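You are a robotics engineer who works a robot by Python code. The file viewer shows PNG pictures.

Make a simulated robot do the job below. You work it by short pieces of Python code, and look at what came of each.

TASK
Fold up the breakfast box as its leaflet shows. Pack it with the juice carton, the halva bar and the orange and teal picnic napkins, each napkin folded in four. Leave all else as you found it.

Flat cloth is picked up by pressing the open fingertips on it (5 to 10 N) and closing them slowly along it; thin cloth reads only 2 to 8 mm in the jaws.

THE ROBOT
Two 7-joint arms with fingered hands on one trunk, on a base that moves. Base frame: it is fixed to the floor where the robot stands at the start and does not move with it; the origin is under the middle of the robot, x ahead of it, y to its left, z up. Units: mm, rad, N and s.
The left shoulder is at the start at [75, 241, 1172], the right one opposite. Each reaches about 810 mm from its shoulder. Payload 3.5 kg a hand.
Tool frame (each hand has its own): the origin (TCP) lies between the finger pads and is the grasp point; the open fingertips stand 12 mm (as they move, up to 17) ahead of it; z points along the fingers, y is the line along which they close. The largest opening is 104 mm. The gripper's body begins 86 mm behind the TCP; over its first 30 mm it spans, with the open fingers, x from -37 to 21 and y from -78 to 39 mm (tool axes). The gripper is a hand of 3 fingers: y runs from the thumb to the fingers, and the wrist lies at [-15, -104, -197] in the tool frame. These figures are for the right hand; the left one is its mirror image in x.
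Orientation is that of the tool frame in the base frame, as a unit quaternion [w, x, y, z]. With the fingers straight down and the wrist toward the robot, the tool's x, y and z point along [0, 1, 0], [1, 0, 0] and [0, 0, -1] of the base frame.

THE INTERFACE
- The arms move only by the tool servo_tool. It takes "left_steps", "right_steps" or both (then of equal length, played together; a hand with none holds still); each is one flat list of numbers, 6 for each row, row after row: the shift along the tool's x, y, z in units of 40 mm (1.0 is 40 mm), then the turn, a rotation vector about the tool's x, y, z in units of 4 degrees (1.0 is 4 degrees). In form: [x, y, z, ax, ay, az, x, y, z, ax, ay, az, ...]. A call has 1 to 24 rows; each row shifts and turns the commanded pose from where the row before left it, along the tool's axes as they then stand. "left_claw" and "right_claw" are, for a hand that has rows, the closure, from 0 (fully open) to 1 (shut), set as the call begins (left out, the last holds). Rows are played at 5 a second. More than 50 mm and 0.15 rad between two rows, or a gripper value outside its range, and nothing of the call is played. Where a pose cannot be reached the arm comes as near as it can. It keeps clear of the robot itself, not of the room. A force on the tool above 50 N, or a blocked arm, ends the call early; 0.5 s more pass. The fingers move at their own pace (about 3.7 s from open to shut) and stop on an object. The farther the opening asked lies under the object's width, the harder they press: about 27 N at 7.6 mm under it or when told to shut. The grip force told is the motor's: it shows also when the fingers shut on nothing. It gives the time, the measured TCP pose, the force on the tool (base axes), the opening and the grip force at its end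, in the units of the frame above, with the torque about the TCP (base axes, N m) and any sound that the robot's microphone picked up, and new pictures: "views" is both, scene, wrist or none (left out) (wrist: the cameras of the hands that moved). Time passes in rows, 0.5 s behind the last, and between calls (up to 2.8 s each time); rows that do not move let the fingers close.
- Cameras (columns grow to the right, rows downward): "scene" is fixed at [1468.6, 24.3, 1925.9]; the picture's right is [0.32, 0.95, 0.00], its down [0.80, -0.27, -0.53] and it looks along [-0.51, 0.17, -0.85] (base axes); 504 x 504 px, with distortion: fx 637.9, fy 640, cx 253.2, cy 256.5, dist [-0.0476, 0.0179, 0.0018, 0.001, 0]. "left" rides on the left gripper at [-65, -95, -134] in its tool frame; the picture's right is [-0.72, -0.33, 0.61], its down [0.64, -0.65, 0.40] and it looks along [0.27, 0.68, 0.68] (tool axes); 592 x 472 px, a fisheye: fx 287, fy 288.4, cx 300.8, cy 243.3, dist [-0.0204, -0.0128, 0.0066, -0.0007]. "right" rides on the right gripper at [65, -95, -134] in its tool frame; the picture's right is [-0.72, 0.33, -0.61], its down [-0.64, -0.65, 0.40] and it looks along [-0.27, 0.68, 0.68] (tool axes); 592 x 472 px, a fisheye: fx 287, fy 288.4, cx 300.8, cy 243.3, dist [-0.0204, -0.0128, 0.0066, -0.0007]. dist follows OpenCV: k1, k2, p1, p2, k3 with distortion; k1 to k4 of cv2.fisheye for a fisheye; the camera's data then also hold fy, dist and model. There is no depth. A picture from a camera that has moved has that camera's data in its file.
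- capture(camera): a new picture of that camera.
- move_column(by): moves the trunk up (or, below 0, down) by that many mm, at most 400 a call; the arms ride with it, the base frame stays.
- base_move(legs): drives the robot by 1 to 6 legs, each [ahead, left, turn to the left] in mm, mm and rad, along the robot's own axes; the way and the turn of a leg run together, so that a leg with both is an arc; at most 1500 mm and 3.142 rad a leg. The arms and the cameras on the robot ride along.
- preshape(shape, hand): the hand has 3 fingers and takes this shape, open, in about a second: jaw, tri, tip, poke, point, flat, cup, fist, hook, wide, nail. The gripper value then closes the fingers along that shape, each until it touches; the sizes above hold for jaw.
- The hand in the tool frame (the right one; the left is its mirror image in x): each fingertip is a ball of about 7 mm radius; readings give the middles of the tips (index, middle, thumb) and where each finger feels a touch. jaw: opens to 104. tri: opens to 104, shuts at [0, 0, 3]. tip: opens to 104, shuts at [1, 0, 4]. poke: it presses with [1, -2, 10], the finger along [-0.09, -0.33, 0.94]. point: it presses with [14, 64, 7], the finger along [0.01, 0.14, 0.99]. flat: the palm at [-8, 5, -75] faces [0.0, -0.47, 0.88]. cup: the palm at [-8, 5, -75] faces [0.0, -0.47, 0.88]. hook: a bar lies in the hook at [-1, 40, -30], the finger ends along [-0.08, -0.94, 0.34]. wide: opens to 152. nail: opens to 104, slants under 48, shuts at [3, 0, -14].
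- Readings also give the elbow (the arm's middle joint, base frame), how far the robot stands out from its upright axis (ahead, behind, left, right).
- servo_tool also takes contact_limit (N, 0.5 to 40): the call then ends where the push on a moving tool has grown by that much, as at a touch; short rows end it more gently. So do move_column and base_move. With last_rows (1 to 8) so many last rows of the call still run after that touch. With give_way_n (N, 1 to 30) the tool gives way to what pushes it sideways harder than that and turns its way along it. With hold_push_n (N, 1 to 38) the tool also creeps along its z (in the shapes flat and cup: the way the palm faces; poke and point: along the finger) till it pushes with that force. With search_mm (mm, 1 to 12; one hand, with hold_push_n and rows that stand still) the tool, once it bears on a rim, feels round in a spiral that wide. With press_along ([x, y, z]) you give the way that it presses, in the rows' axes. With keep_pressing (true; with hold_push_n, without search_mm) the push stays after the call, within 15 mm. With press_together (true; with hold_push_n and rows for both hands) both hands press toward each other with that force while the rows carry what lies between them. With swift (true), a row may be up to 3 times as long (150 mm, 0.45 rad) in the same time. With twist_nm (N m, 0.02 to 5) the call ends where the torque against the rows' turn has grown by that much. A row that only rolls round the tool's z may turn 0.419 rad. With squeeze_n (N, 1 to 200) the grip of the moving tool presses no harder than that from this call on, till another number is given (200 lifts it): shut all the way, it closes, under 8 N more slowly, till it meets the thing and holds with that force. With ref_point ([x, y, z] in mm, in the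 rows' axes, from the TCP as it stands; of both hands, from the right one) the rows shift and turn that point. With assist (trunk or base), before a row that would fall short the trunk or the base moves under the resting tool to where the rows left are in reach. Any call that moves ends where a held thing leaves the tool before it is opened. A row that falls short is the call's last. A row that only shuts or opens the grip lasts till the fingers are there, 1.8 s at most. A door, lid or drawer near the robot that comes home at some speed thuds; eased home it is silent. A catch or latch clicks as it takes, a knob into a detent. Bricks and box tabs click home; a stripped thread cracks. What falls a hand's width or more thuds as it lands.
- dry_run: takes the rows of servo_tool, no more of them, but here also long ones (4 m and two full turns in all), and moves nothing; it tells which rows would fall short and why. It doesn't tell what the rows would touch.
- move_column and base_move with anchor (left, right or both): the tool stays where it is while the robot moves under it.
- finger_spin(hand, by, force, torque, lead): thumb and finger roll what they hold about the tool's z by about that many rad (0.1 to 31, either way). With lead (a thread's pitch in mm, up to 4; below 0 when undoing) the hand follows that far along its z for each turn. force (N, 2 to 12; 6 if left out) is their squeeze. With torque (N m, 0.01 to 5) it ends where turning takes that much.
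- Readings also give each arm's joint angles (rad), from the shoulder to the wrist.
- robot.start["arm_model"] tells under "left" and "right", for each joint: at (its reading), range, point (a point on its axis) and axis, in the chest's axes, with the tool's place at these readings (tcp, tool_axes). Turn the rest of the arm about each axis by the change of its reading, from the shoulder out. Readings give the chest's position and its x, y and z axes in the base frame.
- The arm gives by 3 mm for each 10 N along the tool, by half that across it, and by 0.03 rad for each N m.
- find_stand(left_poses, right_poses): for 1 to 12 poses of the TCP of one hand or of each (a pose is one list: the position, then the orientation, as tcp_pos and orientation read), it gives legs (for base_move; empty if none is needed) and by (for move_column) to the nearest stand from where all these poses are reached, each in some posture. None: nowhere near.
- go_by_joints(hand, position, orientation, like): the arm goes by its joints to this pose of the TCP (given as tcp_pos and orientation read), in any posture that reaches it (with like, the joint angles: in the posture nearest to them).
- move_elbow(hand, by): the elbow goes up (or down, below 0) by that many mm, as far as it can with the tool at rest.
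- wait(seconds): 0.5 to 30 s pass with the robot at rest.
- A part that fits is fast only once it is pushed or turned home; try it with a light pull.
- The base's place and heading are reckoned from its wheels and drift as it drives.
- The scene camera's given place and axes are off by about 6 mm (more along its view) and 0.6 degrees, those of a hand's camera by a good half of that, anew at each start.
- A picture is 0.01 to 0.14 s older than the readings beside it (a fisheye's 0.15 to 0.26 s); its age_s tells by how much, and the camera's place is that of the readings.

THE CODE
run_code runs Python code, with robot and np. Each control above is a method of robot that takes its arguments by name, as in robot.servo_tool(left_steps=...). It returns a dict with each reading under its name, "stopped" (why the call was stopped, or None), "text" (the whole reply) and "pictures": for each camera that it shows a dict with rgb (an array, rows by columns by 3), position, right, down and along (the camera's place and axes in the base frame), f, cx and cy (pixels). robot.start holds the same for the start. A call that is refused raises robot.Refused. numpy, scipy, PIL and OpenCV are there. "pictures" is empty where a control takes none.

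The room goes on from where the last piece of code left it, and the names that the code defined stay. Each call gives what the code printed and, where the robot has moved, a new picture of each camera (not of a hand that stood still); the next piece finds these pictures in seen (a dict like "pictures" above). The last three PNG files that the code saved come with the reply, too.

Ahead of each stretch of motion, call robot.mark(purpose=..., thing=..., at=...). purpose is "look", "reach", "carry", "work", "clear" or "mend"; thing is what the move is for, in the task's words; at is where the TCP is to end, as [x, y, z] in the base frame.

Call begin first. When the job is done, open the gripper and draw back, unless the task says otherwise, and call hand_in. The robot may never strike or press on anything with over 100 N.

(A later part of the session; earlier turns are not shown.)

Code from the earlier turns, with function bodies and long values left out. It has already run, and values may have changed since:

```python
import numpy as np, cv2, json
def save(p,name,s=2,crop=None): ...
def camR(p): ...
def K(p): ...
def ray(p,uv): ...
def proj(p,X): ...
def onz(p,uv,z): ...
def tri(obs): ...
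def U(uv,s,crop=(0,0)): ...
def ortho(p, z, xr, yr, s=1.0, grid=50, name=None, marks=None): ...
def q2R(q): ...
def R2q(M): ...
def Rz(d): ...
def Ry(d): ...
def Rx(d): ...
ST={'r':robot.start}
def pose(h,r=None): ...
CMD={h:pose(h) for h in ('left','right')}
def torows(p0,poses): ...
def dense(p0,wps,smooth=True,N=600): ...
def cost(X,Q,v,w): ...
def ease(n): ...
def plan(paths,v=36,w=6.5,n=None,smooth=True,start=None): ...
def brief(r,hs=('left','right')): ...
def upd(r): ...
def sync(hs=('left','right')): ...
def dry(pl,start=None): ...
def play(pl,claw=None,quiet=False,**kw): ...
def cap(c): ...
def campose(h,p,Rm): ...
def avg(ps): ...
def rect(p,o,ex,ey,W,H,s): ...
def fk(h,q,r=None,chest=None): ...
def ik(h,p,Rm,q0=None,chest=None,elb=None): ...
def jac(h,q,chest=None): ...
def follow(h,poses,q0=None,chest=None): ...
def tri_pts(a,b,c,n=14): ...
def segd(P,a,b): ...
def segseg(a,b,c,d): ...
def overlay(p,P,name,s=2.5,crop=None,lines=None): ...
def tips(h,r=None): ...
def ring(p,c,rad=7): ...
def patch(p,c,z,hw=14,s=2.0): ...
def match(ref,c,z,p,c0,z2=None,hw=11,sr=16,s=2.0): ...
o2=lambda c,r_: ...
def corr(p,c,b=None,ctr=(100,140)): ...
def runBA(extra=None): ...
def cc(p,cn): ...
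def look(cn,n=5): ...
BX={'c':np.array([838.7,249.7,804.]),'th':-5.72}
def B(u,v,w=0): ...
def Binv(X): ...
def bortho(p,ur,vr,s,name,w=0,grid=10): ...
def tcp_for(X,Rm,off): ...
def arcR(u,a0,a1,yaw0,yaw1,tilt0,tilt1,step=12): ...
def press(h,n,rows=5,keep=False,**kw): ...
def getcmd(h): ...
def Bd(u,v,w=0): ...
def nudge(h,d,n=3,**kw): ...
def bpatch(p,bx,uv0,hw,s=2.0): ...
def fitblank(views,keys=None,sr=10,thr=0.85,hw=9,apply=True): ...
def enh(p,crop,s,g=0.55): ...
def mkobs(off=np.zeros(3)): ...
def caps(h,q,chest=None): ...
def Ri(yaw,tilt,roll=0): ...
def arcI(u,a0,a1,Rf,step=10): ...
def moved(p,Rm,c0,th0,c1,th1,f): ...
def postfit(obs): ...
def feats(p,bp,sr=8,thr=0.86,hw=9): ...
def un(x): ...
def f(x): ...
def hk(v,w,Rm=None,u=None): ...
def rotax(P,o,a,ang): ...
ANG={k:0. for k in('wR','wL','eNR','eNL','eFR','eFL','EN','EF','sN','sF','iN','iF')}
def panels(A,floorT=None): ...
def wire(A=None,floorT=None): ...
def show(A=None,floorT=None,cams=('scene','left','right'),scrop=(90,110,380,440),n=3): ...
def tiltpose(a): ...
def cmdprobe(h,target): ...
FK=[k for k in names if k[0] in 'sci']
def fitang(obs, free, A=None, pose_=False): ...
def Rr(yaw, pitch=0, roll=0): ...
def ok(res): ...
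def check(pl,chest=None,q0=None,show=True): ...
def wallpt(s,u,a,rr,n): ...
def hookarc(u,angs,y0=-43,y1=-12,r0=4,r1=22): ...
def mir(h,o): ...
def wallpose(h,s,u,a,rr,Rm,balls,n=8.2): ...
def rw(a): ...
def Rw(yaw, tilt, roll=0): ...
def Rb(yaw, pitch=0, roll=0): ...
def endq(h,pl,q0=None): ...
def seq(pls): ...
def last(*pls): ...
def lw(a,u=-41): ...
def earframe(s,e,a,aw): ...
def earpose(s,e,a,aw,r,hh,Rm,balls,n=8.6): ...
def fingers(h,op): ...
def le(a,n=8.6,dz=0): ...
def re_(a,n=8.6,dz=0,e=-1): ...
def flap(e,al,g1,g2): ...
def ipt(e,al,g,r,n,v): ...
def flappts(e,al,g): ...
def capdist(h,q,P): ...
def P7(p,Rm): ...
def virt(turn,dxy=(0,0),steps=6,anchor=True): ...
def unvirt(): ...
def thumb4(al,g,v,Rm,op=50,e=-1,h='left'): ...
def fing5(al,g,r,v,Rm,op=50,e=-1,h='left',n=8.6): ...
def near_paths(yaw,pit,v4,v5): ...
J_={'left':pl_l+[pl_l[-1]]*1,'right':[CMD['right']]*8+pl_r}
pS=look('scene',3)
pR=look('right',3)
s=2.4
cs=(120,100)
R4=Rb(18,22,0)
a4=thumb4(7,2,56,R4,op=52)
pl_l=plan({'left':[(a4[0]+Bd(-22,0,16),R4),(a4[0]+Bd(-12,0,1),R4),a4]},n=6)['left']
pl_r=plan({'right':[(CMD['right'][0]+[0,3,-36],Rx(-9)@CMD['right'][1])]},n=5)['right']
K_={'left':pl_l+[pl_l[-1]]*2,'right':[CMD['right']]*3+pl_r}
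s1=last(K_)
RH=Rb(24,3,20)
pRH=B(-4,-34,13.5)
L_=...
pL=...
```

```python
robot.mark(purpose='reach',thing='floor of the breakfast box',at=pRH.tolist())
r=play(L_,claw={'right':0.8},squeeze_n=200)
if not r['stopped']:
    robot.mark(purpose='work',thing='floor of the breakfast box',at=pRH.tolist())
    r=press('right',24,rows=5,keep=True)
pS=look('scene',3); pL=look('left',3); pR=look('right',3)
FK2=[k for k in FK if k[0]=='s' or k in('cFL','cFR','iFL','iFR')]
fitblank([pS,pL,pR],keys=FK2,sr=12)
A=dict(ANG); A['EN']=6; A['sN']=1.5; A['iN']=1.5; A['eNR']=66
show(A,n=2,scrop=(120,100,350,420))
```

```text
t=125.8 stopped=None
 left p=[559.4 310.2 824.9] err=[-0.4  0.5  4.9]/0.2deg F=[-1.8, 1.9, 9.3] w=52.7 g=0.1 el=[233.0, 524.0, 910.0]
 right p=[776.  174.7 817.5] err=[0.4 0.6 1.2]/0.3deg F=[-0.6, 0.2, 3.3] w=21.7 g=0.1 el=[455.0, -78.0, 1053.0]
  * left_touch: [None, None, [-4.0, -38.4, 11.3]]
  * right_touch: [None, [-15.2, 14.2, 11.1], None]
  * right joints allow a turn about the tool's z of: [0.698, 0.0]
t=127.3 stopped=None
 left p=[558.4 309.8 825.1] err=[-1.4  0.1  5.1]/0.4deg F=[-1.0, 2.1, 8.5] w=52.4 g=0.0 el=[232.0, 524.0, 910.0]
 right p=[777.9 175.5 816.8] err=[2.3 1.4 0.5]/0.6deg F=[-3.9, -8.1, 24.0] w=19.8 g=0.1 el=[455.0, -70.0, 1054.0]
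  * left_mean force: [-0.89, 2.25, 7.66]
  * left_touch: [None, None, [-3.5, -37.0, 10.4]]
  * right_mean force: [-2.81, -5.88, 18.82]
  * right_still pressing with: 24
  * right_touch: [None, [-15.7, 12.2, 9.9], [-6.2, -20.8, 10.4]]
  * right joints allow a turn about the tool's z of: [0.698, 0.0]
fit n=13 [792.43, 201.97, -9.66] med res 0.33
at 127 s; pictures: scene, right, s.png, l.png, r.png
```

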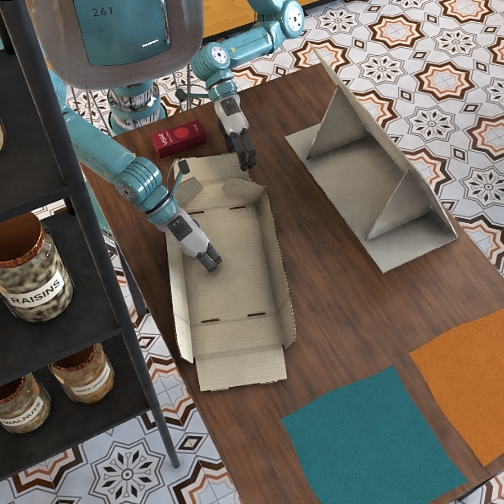

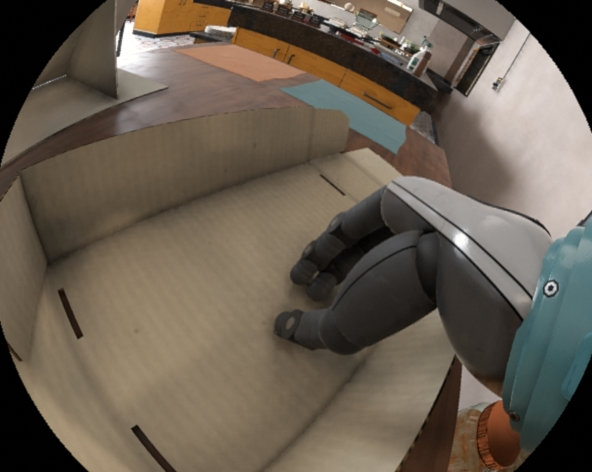

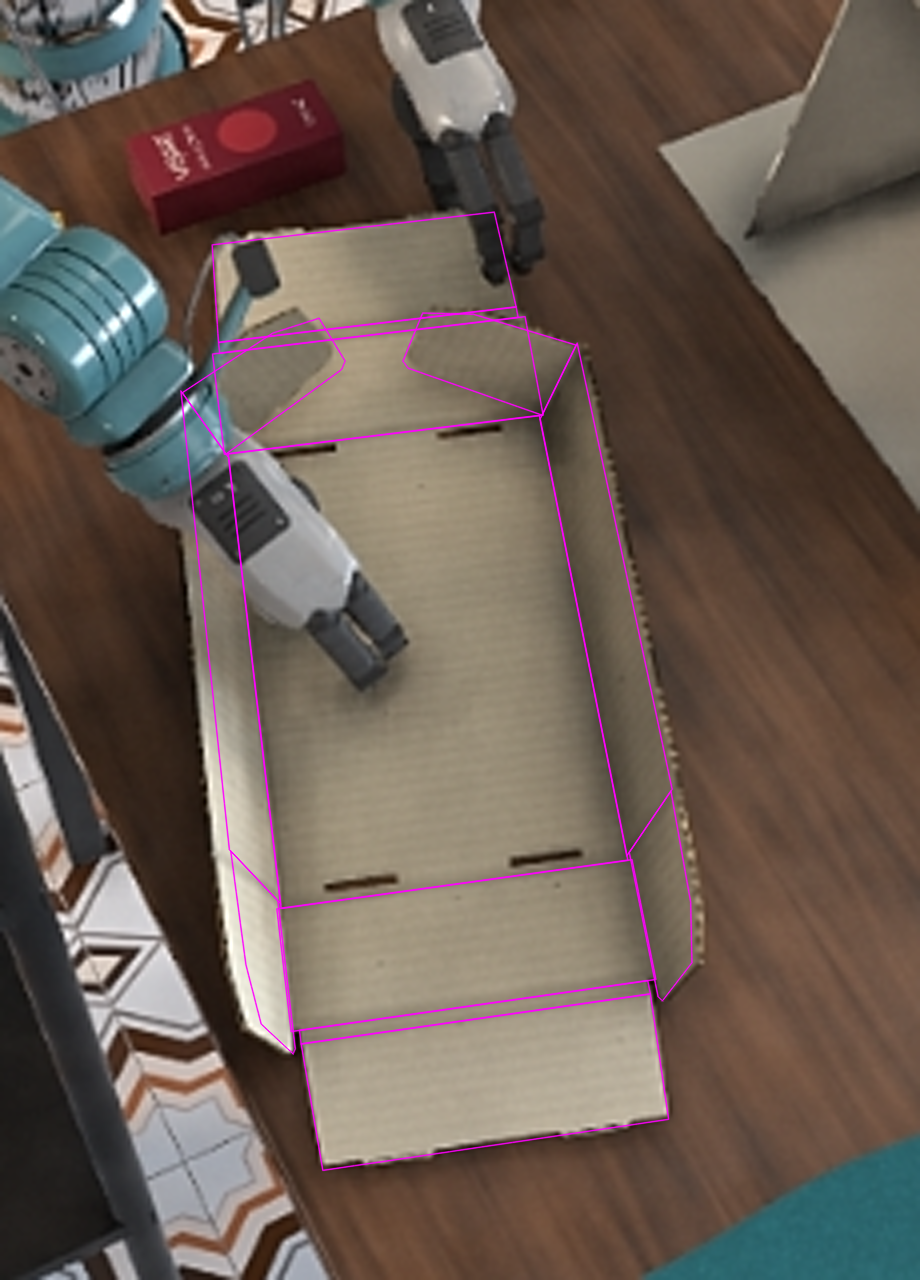

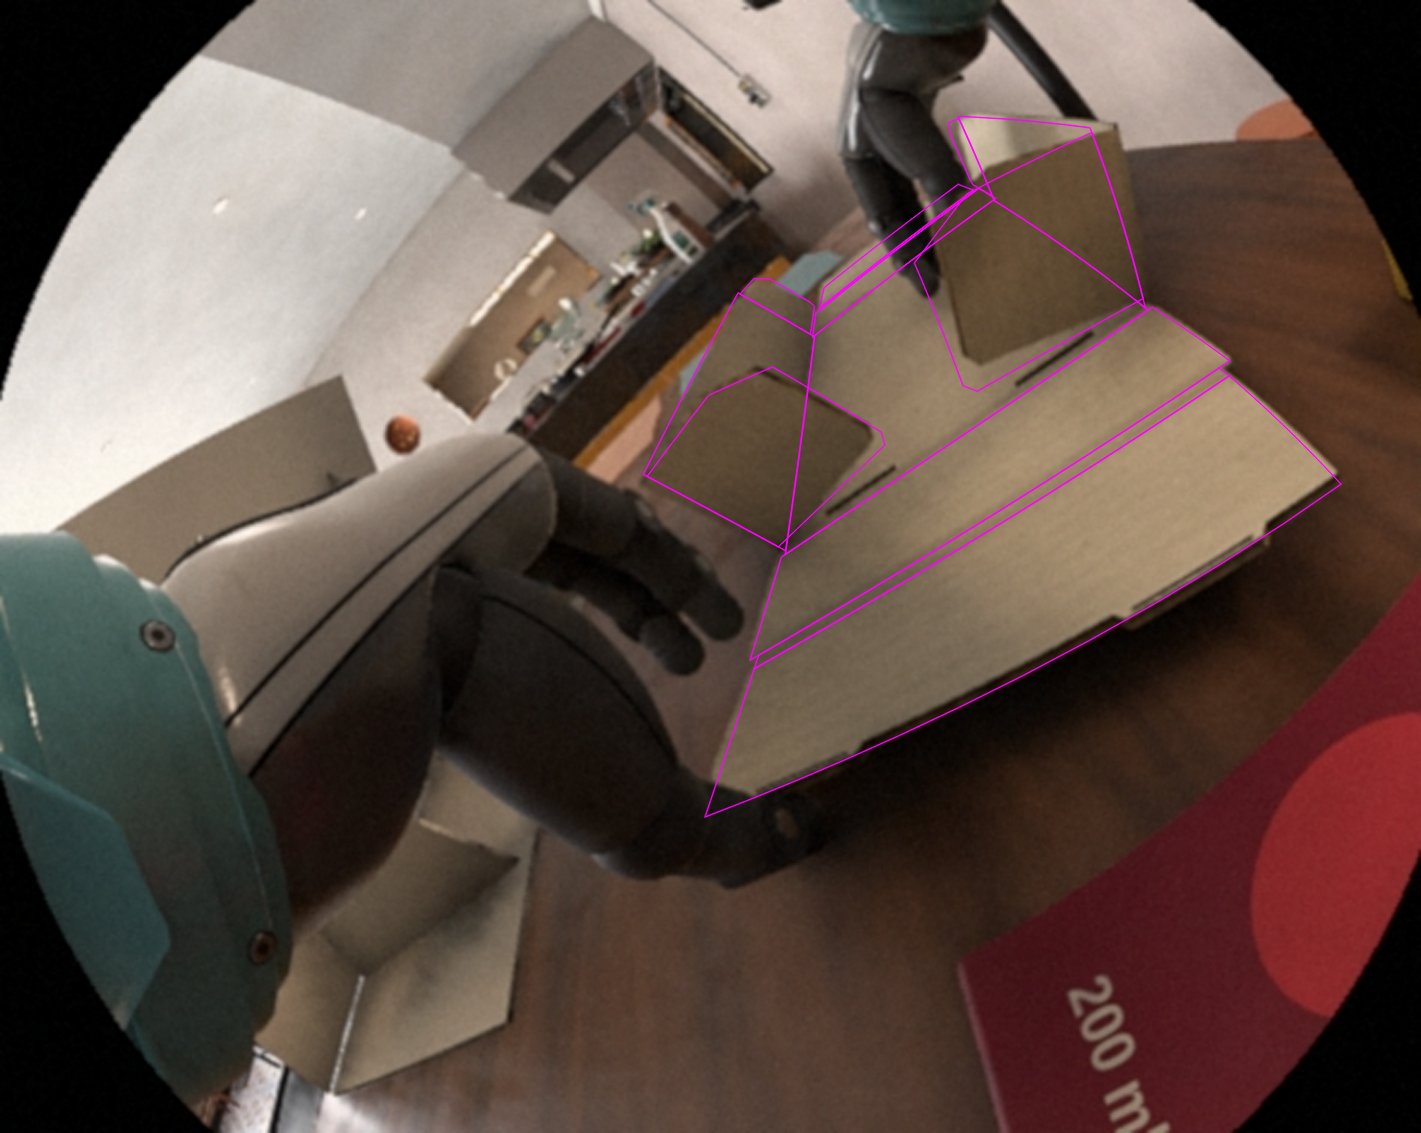

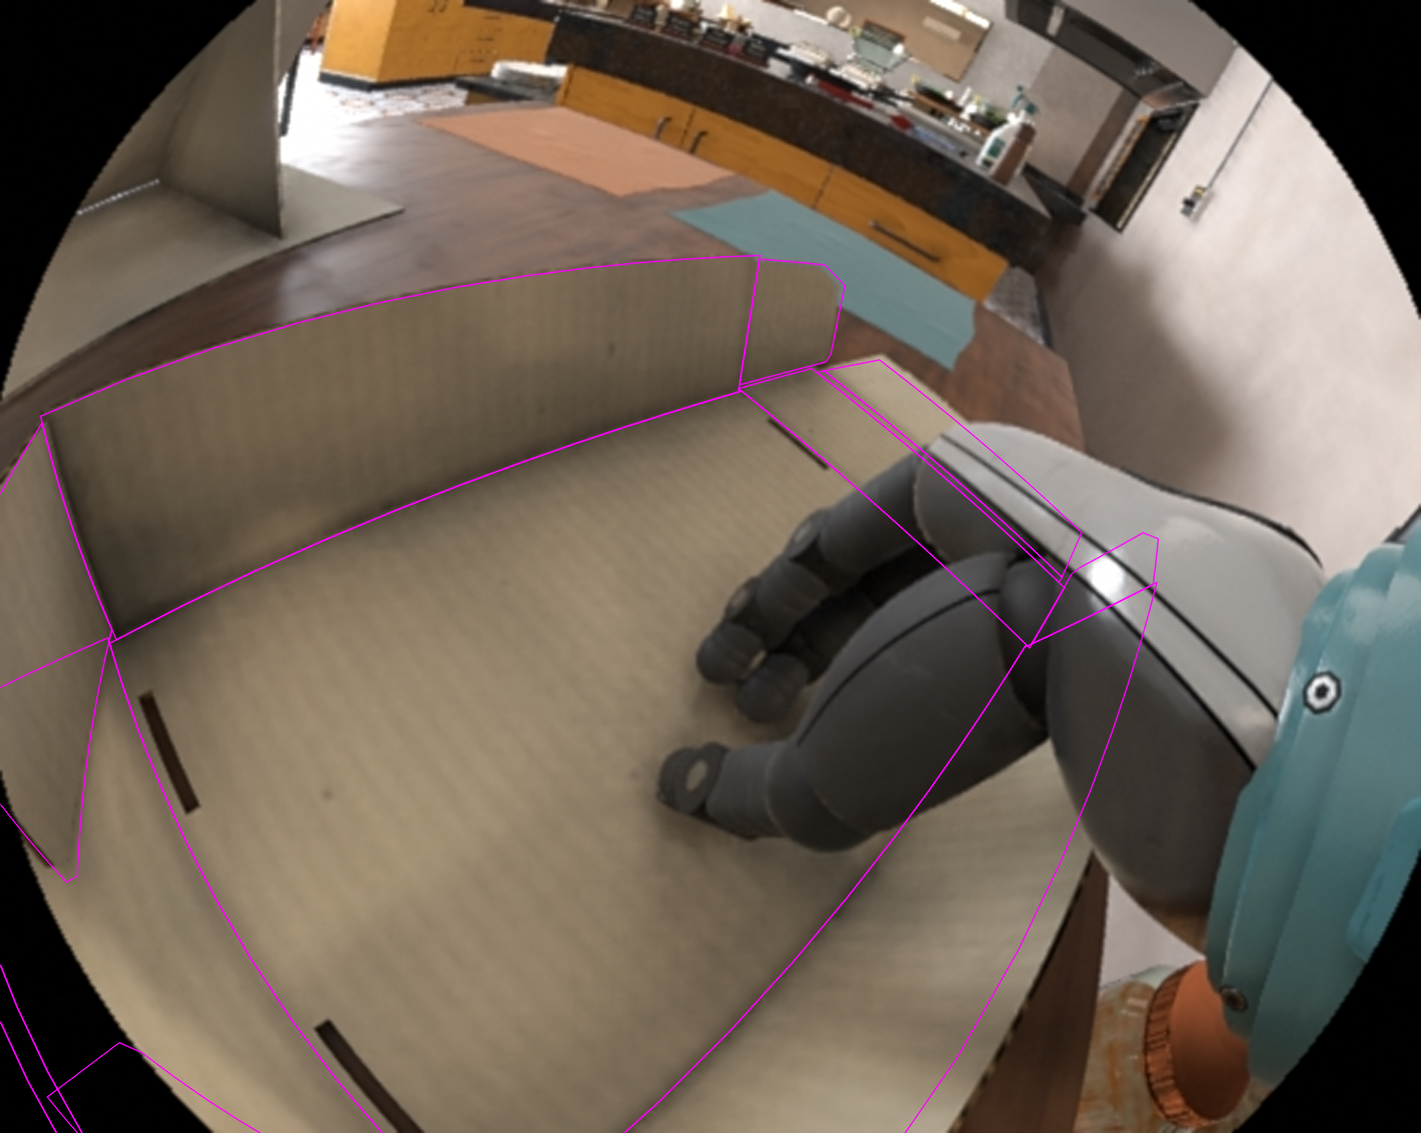

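```python
ANG.update(wR=67,eNR=64,wL=72,eNL=70)
sw=np.concatenate([flappts(-1,al,g) for al,g in [(60,20),(80,25),(92,30),(92,50),(92,70),(90,90),(90,110),(90,130)]])
print(capdist('right',np.array(ST['r']['right_joint angles']),sw), Binv(pose('right')[0]), Binv(tips('left')[2]))
def thumb4(al,g,v,Rm,op=52,e=-1,h='left',ov_=16):
    p0,p1,p2,p3,d,no=flap(e,al,g/2,g/2); a3=al+g
    ae=np.radians(max(a3,42)); d_=np.array([e*np.cos(ae),np.sin(ae)]); n_=np.array([e*np.sin(ae),-np.cos(ae)])
    q=p3-ov_*d_+8.6*n_
    return (tcp_for(B(q[0],v,q[1]),Rm,mir(h,[0,-8-op/2,3])),Rm)
yaw,pit,v4,v5=18,22,60,38
s4=[thumb4(al,g,np.interp(al,[10,88],[v4,v5]),Rb(np.interp(al,[10,88],[yaw,10]),pit,0)) for al,g in [(10,6),(18,12),(35,22),(55,25),(72,27),(85,30)]]
M_=plan({'left':s4},v=18,w=4); seq([M_]); print(len(M_['left']))
if seq.good:
    robot.mark(purpose='work',thing='near end wall of the breakfast box',at=s4[-1][0].tolist())
    r=play(M_)
    A=dict(ANG); A.update(EN=85,sN=15,iN=15,eNR=85,eNL=85)
    show(A,n=2,scrop=(120,100,350,330))
```

```text
{'up': 236, 'fore': 44, 'wr': 18, 'cam': 11, 'hand': 32, 'fing': 87, 'th': 3} [ -9.9 -28.5  14. ] [-278.    57.6    6.2]
left n 14 err 0.0 {'stand': (82, 'fore', 13), 'shelf': (254, 'cam', 13), 'table': (55, 'up', 0)} el [366.5 465.8 954.9] q [0.8, 0.34, -0.72, 1.9, -0.02, -1.4, 0.79] margin 0.27
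 arms apart (67, 'th', 'cam', 13)
14
t=131.3 stopped=None
 left p=[699.6 262.1 936.1] err=[-1.3 -0.4  0.9]/0.3deg F=[-0.9, -0.3, 1.1] w=52.1 g=0.1 el=[367.0, 462.0, 951.0]
 right p=[778.7 177.7 817.1] err=[3.1 3.6 0.8]/1.2deg F=[-7.4, -6.2, 25.0] w=20.1 g=0.0 el=[455.0, -70.0, 1053.0]
  * left_touch: [None, None, [-0.5, -28.4, 7.6]]
  * right_still pressing with: 24
  * right_touch: [None, [-14.6, 14.6, 10.6], [-6.6, -20.3, 11.3]]
  * left joints allow a turn about the tool's z of: [3.84, -1.745]
at 131 s; pictures: scene, left, s.png, l.png, r.png
```

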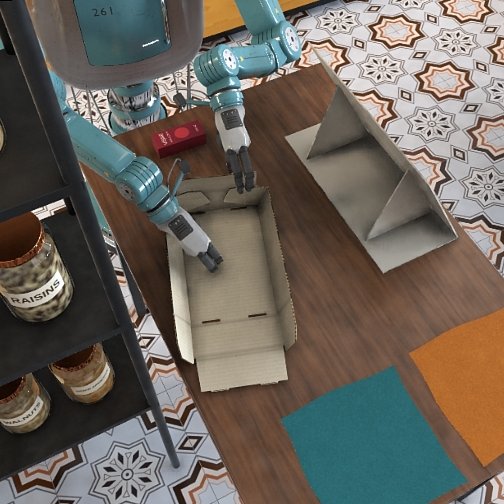

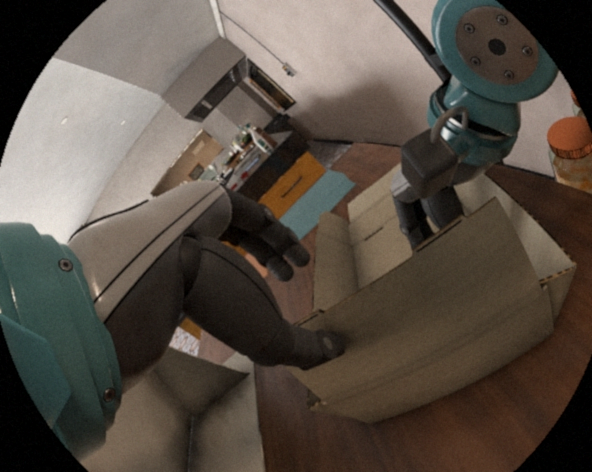

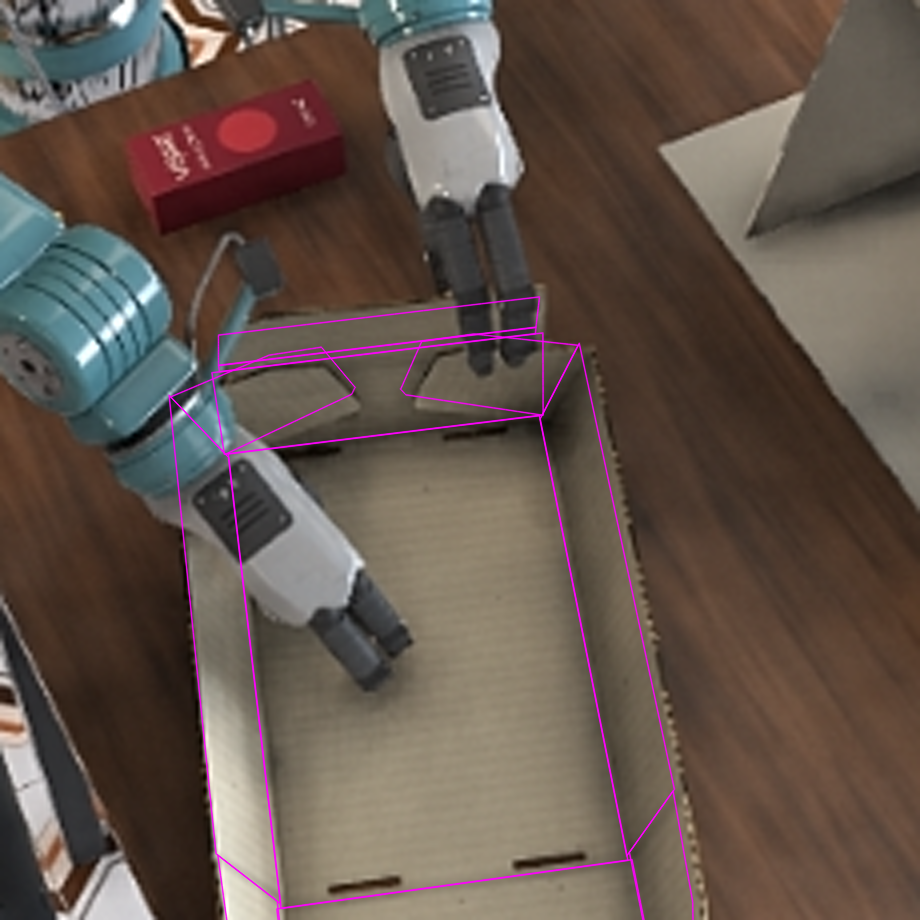

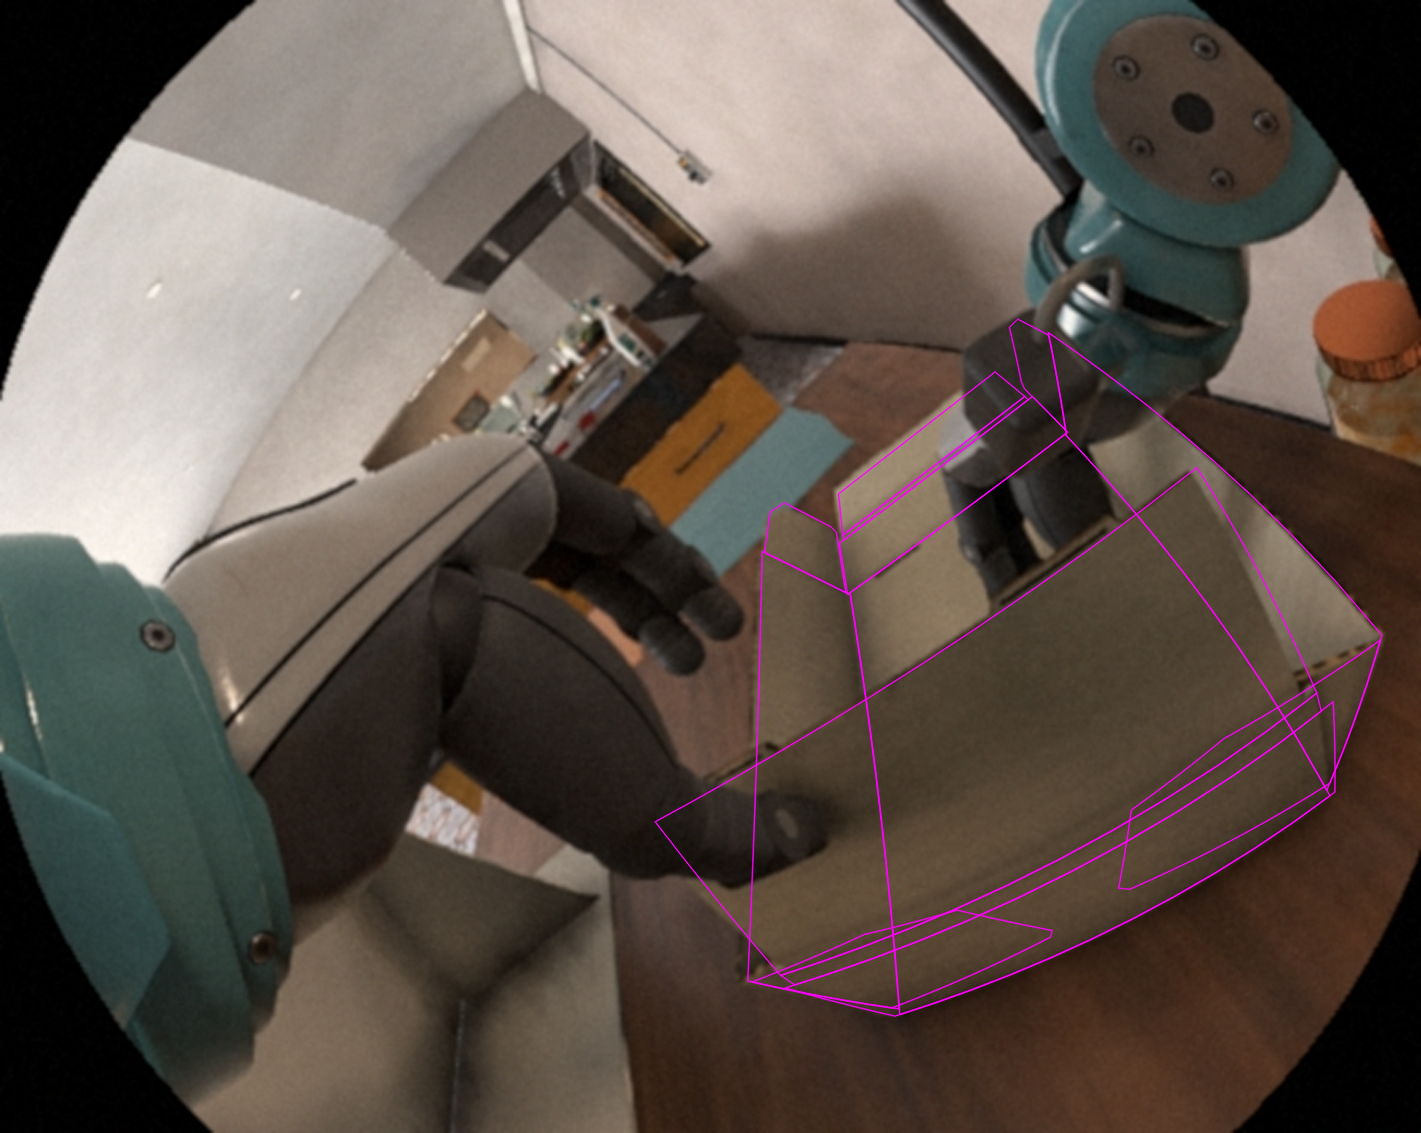

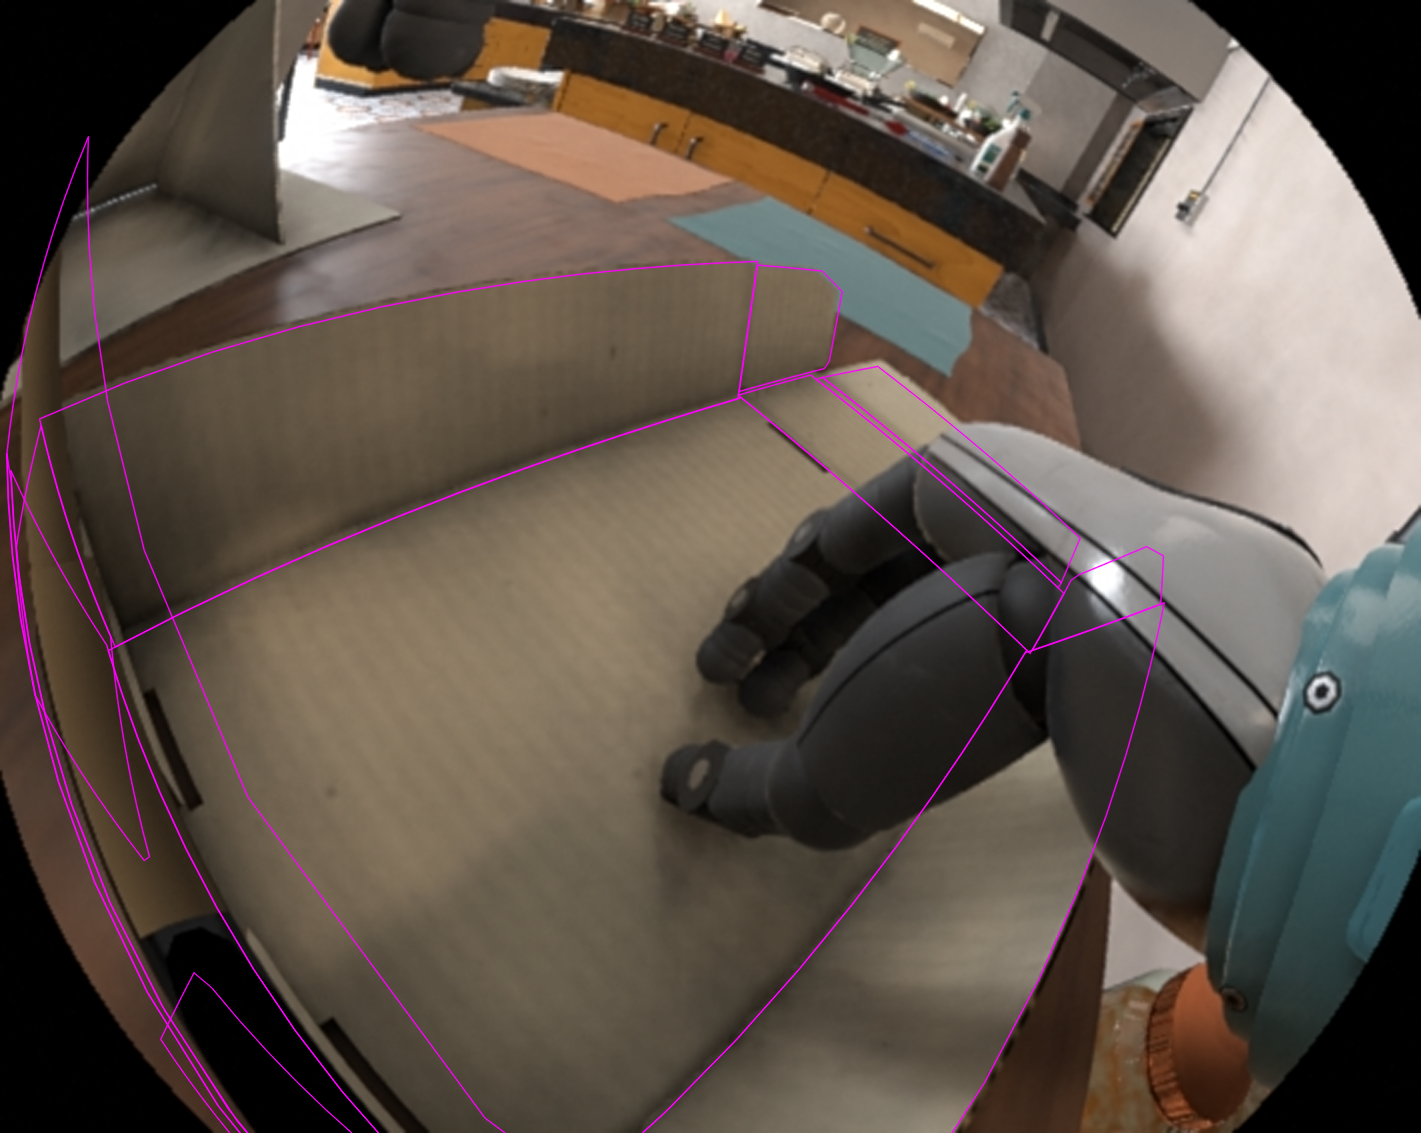

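```python
pS=look('scene',2); pL=look('left',2); pR=look('right',2)
fitblank([pS,pR],keys=['sFL0','sFL1','sFR0','sFR1','cFL','cFR','iFL','iFR','sNL0','sNL1'],sr=8)
R4=Rb(16,22,0)
tr=[thumb4(74,8,v5,Rb(12,pit,0)),thumb4(58,4,v5,Rb(15,pit,0)),(thumb4(52,2,v5,R4)[0]+Bd(-16,0,4),R4)]
N_=plan({'left':tr},v=26,w=4); seq([N_])
if seq.good:
    robot.mark(purpose='reach',thing='near inner wall of the breakfast box',at=tr[-1][0].tolist())
    r=play(N_)
    print([Binv(t) for t in tips('left')])
    A=dict(ANG); A.update(EN=48,sN=1,iN=1)
    show(A,n=2,scrop=(120,100,350,330),cams=('scene','left'))
```

```text
fit n=8 [794.23, 203.52, -9.87] med res 0.31
left n 5 err 0.0 {'stand': (89, 'fore', 0), 'shelf': (263, 'cam', 0), 'table': (64, 'up', 4)} el [301.2 489.8 920.1] q [0.54, 0.43, -0.75, 2.26, -0.22, -1.6, 0.89] margin 0.25
 arms apart (67, 'hand', 'cam', 0)
t=132.8 stopped=None
 left p=[600.8 283.9 911.2] err=[-0.4 -0.3  0.1]/0.7deg F=[1.1, -0.4, -0.1] w=52.4 g=0.0 el=[303.0, 492.0, 920.0]
 right p=[778.8 178.2 816.9] err=[3.2 4.1 0.6]/1.4deg F=[-8.2, -5.5, 24.8] w=22.6 g=0.0 el=[455.0, -71.0, 1053.0]
  * right_still pressing with: 24
  * right_touch: [None, [-15.1, 13.8, 10.5], None]
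  * left joints allow a turn about the tool's z of: [4.887, -1.047]
[array([-171.3,   49.5,  117.3]), array([-176.7,   65.4,  117. ]), array([-233.9,   37.9,   92.2])]
at 133 s; pictures: scene, left, s.png, l.png
```

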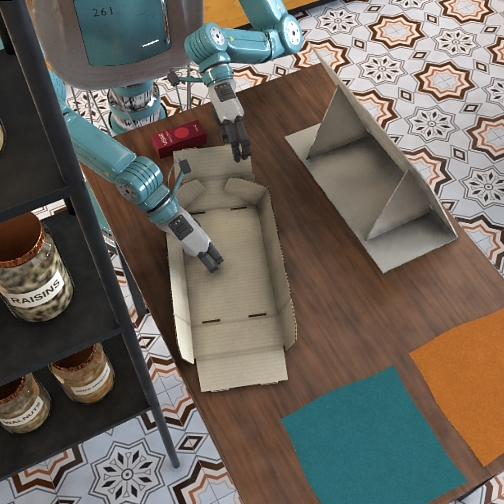

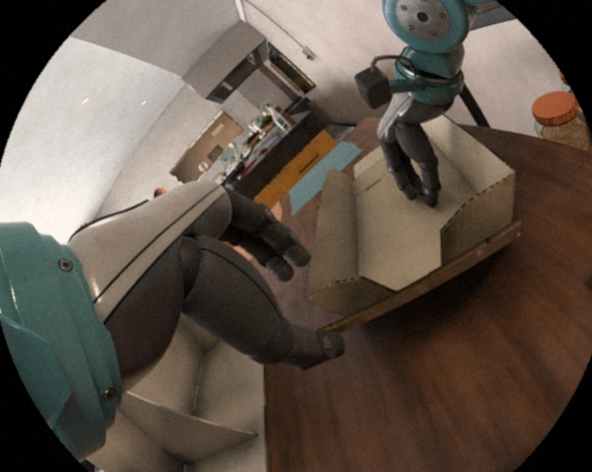

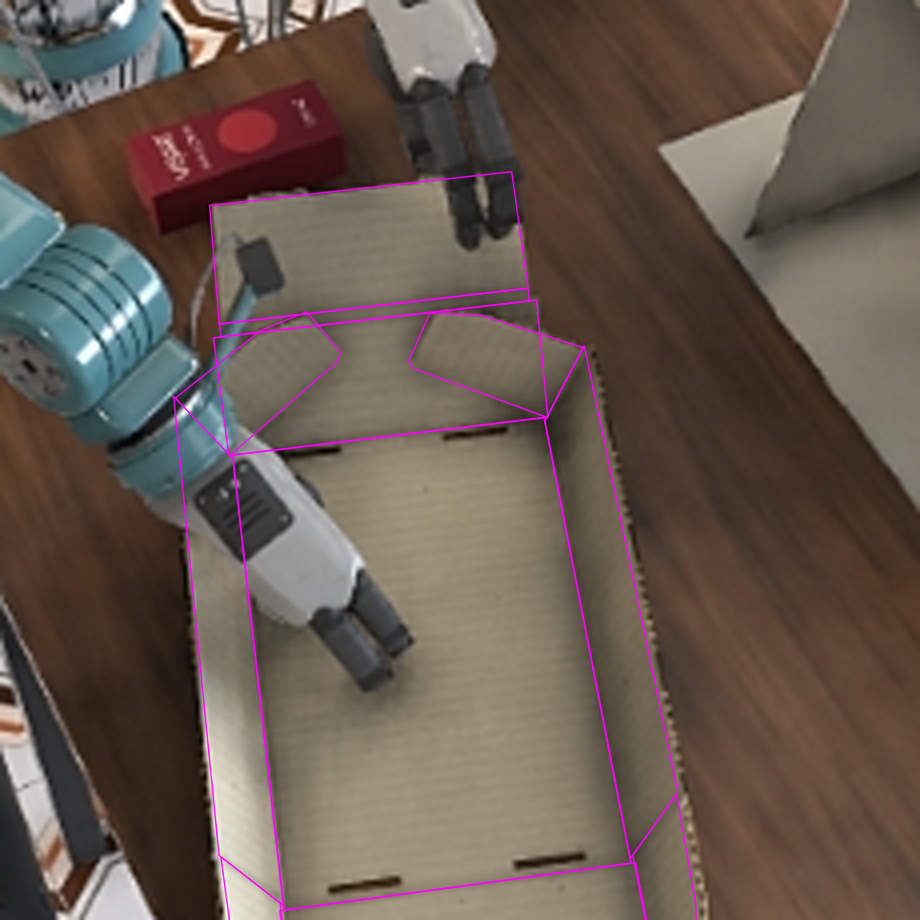

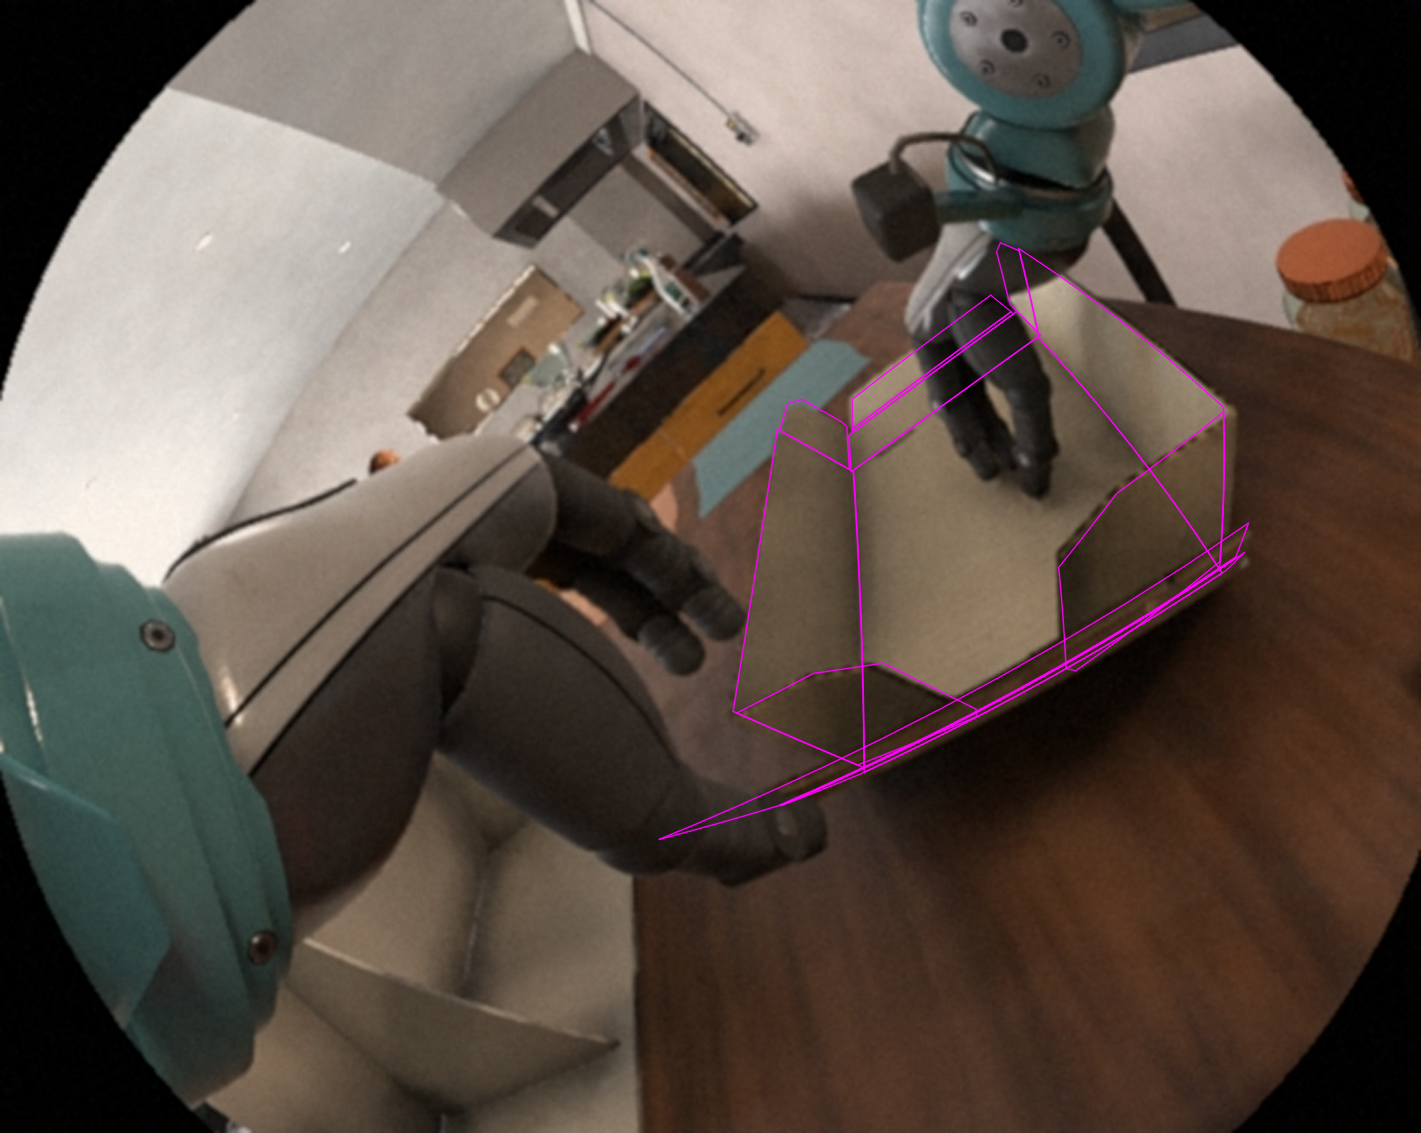

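```python
op=44; v5=40
R4=Rb(16,22,0)
f0=fing5(49,1,42,v5+8,R4,op)
tr=[(CMD['left'][0]+Bd(-40,0,5),R4),(f0[0]+Bd(-11,0,32),R4),(f0[0]+Bd(-9,0,6),R4)]
s5=[fing5(al,g,42,np.interp(al+g,[50,130],[v5+8,v5]),Rb(np.interp(al+g,[55,130],[16,0]),pit,0),op) for al,g in [(55,4),(68,9),(82,13),(91,20),(92,45),(91,68),(90,90)]]
O_=plan({'left':tr+s5},v=19,w=4); seq([O_]); print(len(O_['left']))
for p,Rm in O_['left']: print([Binv(p+Rm@np.array(b)).round(0).tolist() for b in ([-6,29.5,4],[11,29.5,4],[0,-30,3])])
d=dry(O_)
```

```text
left n 16 err 0.0 {'stand': (82, 'fore', 13), 'shelf': (289, 'cam', 15), 'table': (53, 'up', 5)} el [330.7 500.4 942. ] q [0.67, 0.46, -0.76, 1.9, 0.06, -1.12, 0.75] margin 0.05
 arms apart (48, 'hand', 'cam', 14)
16
[[-182.0, 50.0, 118.0], [-186.0, 66.0, 118.0], [-237.0, 40.0, 96.0]]
[[-197.0, 50.0, 120.0], [-201.0, 67.0, 120.0], [-252.0, 41.0, 99.0]]
[[-215.0, 48.0, 121.0], [-220.0, 65.0, 121.0], [-270.0, 39.0, 99.0]]
[[-233.0, 43.0, 117.0], [-237.0, 59.0, 117.0], [-288.0, 33.0, 96.0]]
[[-240.0, 40.0, 103.0], [-245.0, 56.0, 103.0], [-295.0, 30.0, 82.0]]
[[-237.0, 40.0, 85.0], [-242.0, 56.0, 85.0], [-293.0, 30.0, 64.0]]
[[-219.0, 39.0, 89.0], [-223.0, 55.0, 89.0], [-274.0, 30.0, 67.0]]
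[[-202.0, 38.0, 96.0], [-206.0, 55.0, 96.0], [-257.0, 31.0, 74.0]]
[[-185.0, 37.0, 104.0], [-188.0, 54.0, 104.0], [-240.0, 32.0, 83.0]]
[[-167.0, 36.0, 110.0], [-170.0, 53.0, 110.0], [-223.0, 33.0, 89.0]]
[[-149.0, 35.0, 113.0], [-151.0, 52.0, 113.0], [-204.0, 34.0, 91.0]]
[[-130.0, 34.0, 113.0], [-131.0, 51.0, 113.0], [-186.0, 35.0, 91.0]]
[[-113.0, 32.0, 108.0], [-113.0, 49.0, 108.0], [-169.0, 37.0, 87.0]]
[[-99.0, 32.0, 96.0], [-99.0, 49.0, 96.0], [-155.0, 38.0, 75.0]]
[[-93.0, 31.0, 84.0], [-93.0, 48.0, 84.0], [-148.0, 37.0, 62.0]]
[[-91.0, 31.0, 77.0], [-91.0, 48.0, 77.0], [-147.0, 38.0, 56.0]]
every row is in reach
left fingertips at the last pose, as now bent (base frame): [[713.0, 250.0, 882.0], [716.0, 266.0, 882.0], [652.0, 266.0, 858.0]]
at 133 s; pictures: scene
```

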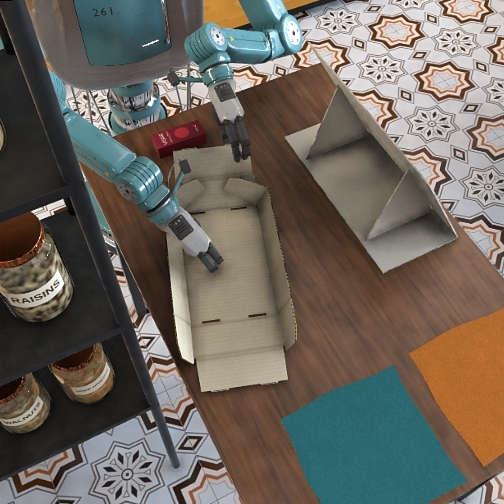

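```python
tr=[(CMD['left'][0]+Bd(-45,0,6),R4),(f0[0]+Bd(-14,0,33),R4),(f0[0]+Bd(-14,0,6),R4)]
O1=plan({'left':tr},n=7)
O2=plan({'left':s5},start=last(O1),v=18,w=4)
O_={'left':O1['left']+O2['left']}; seq([O_]); print(len(O_['left']))
for p,Rm in O_['left'][3:10]: print([Binv(p+Rm@np.array(b)).round(0).tolist() for b in ([-6,29.5,4],[11,29.5,4],[0,-30,3])])
if seq.good:
    robot.mark(purpose='work',thing='near inner wall of the breakfast box',at=O_['left'][-1][0].tolist())
    r=play(O_,claw={'left':1-44/104})
    print([Binv(t) for t in tips('left')])
    A=dict(ANG); A.update(EN=90,sN=45,iN=45,eNR=90,eNL=90,wR=80,wL=80)
    show(A,n=2,scrop=(120,100,350,330))
```

```text
left n 19 err 0.0 {'stand': (83, 'fore', 16), 'shelf': (289, 'cam', 18), 'table': (53, 'up', 6)} el [330.8 500.5 942.1] q [0.67, 0.46, -0.76, 1.9, 0.06, -1.12, 0.75] margin 0.04
 arms apart (48, 'hand', 'cam', 17)
19
[[-234.0, 44.0, 119.0], [-238.0, 60.0, 119.0], [-289.0, 34.0, 98.0]]
[[-243.0, 40.0, 106.0], [-248.0, 56.0, 106.0], [-298.0, 30.0, 85.0]]
[[-243.0, 40.0, 92.0], [-248.0, 56.0, 92.0], [-298.0, 30.0, 70.0]]
[[-243.0, 40.0, 85.0], [-248.0, 56.0, 85.0], [-298.0, 30.0, 64.0]]
[[-236.0, 40.0, 86.0], [-241.0, 56.0, 86.0], [-292.0, 30.0, 64.0]]
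[[-223.0, 39.0, 88.0], [-228.0, 56.0, 88.0], [-278.0, 30.0, 67.0]]
[[-207.0, 39.0, 93.0], [-211.0, 55.0, 93.0], [-262.0, 30.0, 71.0]]
t=137.4 stopped=None
 left p=[683.9 260.9 878.7] err=[ 1.5 -0.1  6.1]/1.4deg F=[-0.1, -0.2, 9.5] w=45.6 g=0.1 el=[334.0, 504.0, 943.0]
 right p=[783.4 180.3 817.5] err=[7.8 6.2 1.2]/2.5deg F=[9.6, 0.2, 22.4] w=22.9 g=0.0 el=[454.0, -67.0, 1053.0]
  * left_touch: [[-10.0, 30.2, 11.6], [8.6, 28.3, 12.1], None]
  * right_still pressing with: 24
  * right_touch: [None, [-16.6, 18.9, 12.2], None]
  * left joints allow a turn about the tool's z of: [3.84, -2.094]
[array([-89.3,  31.3,  84.1]), array([-89. ,  49. ,  84.3]), array([-144.8,   37. ,   61.3])]
at 137 s; pictures: scene, right, left, s.png, l.png, r.png
```

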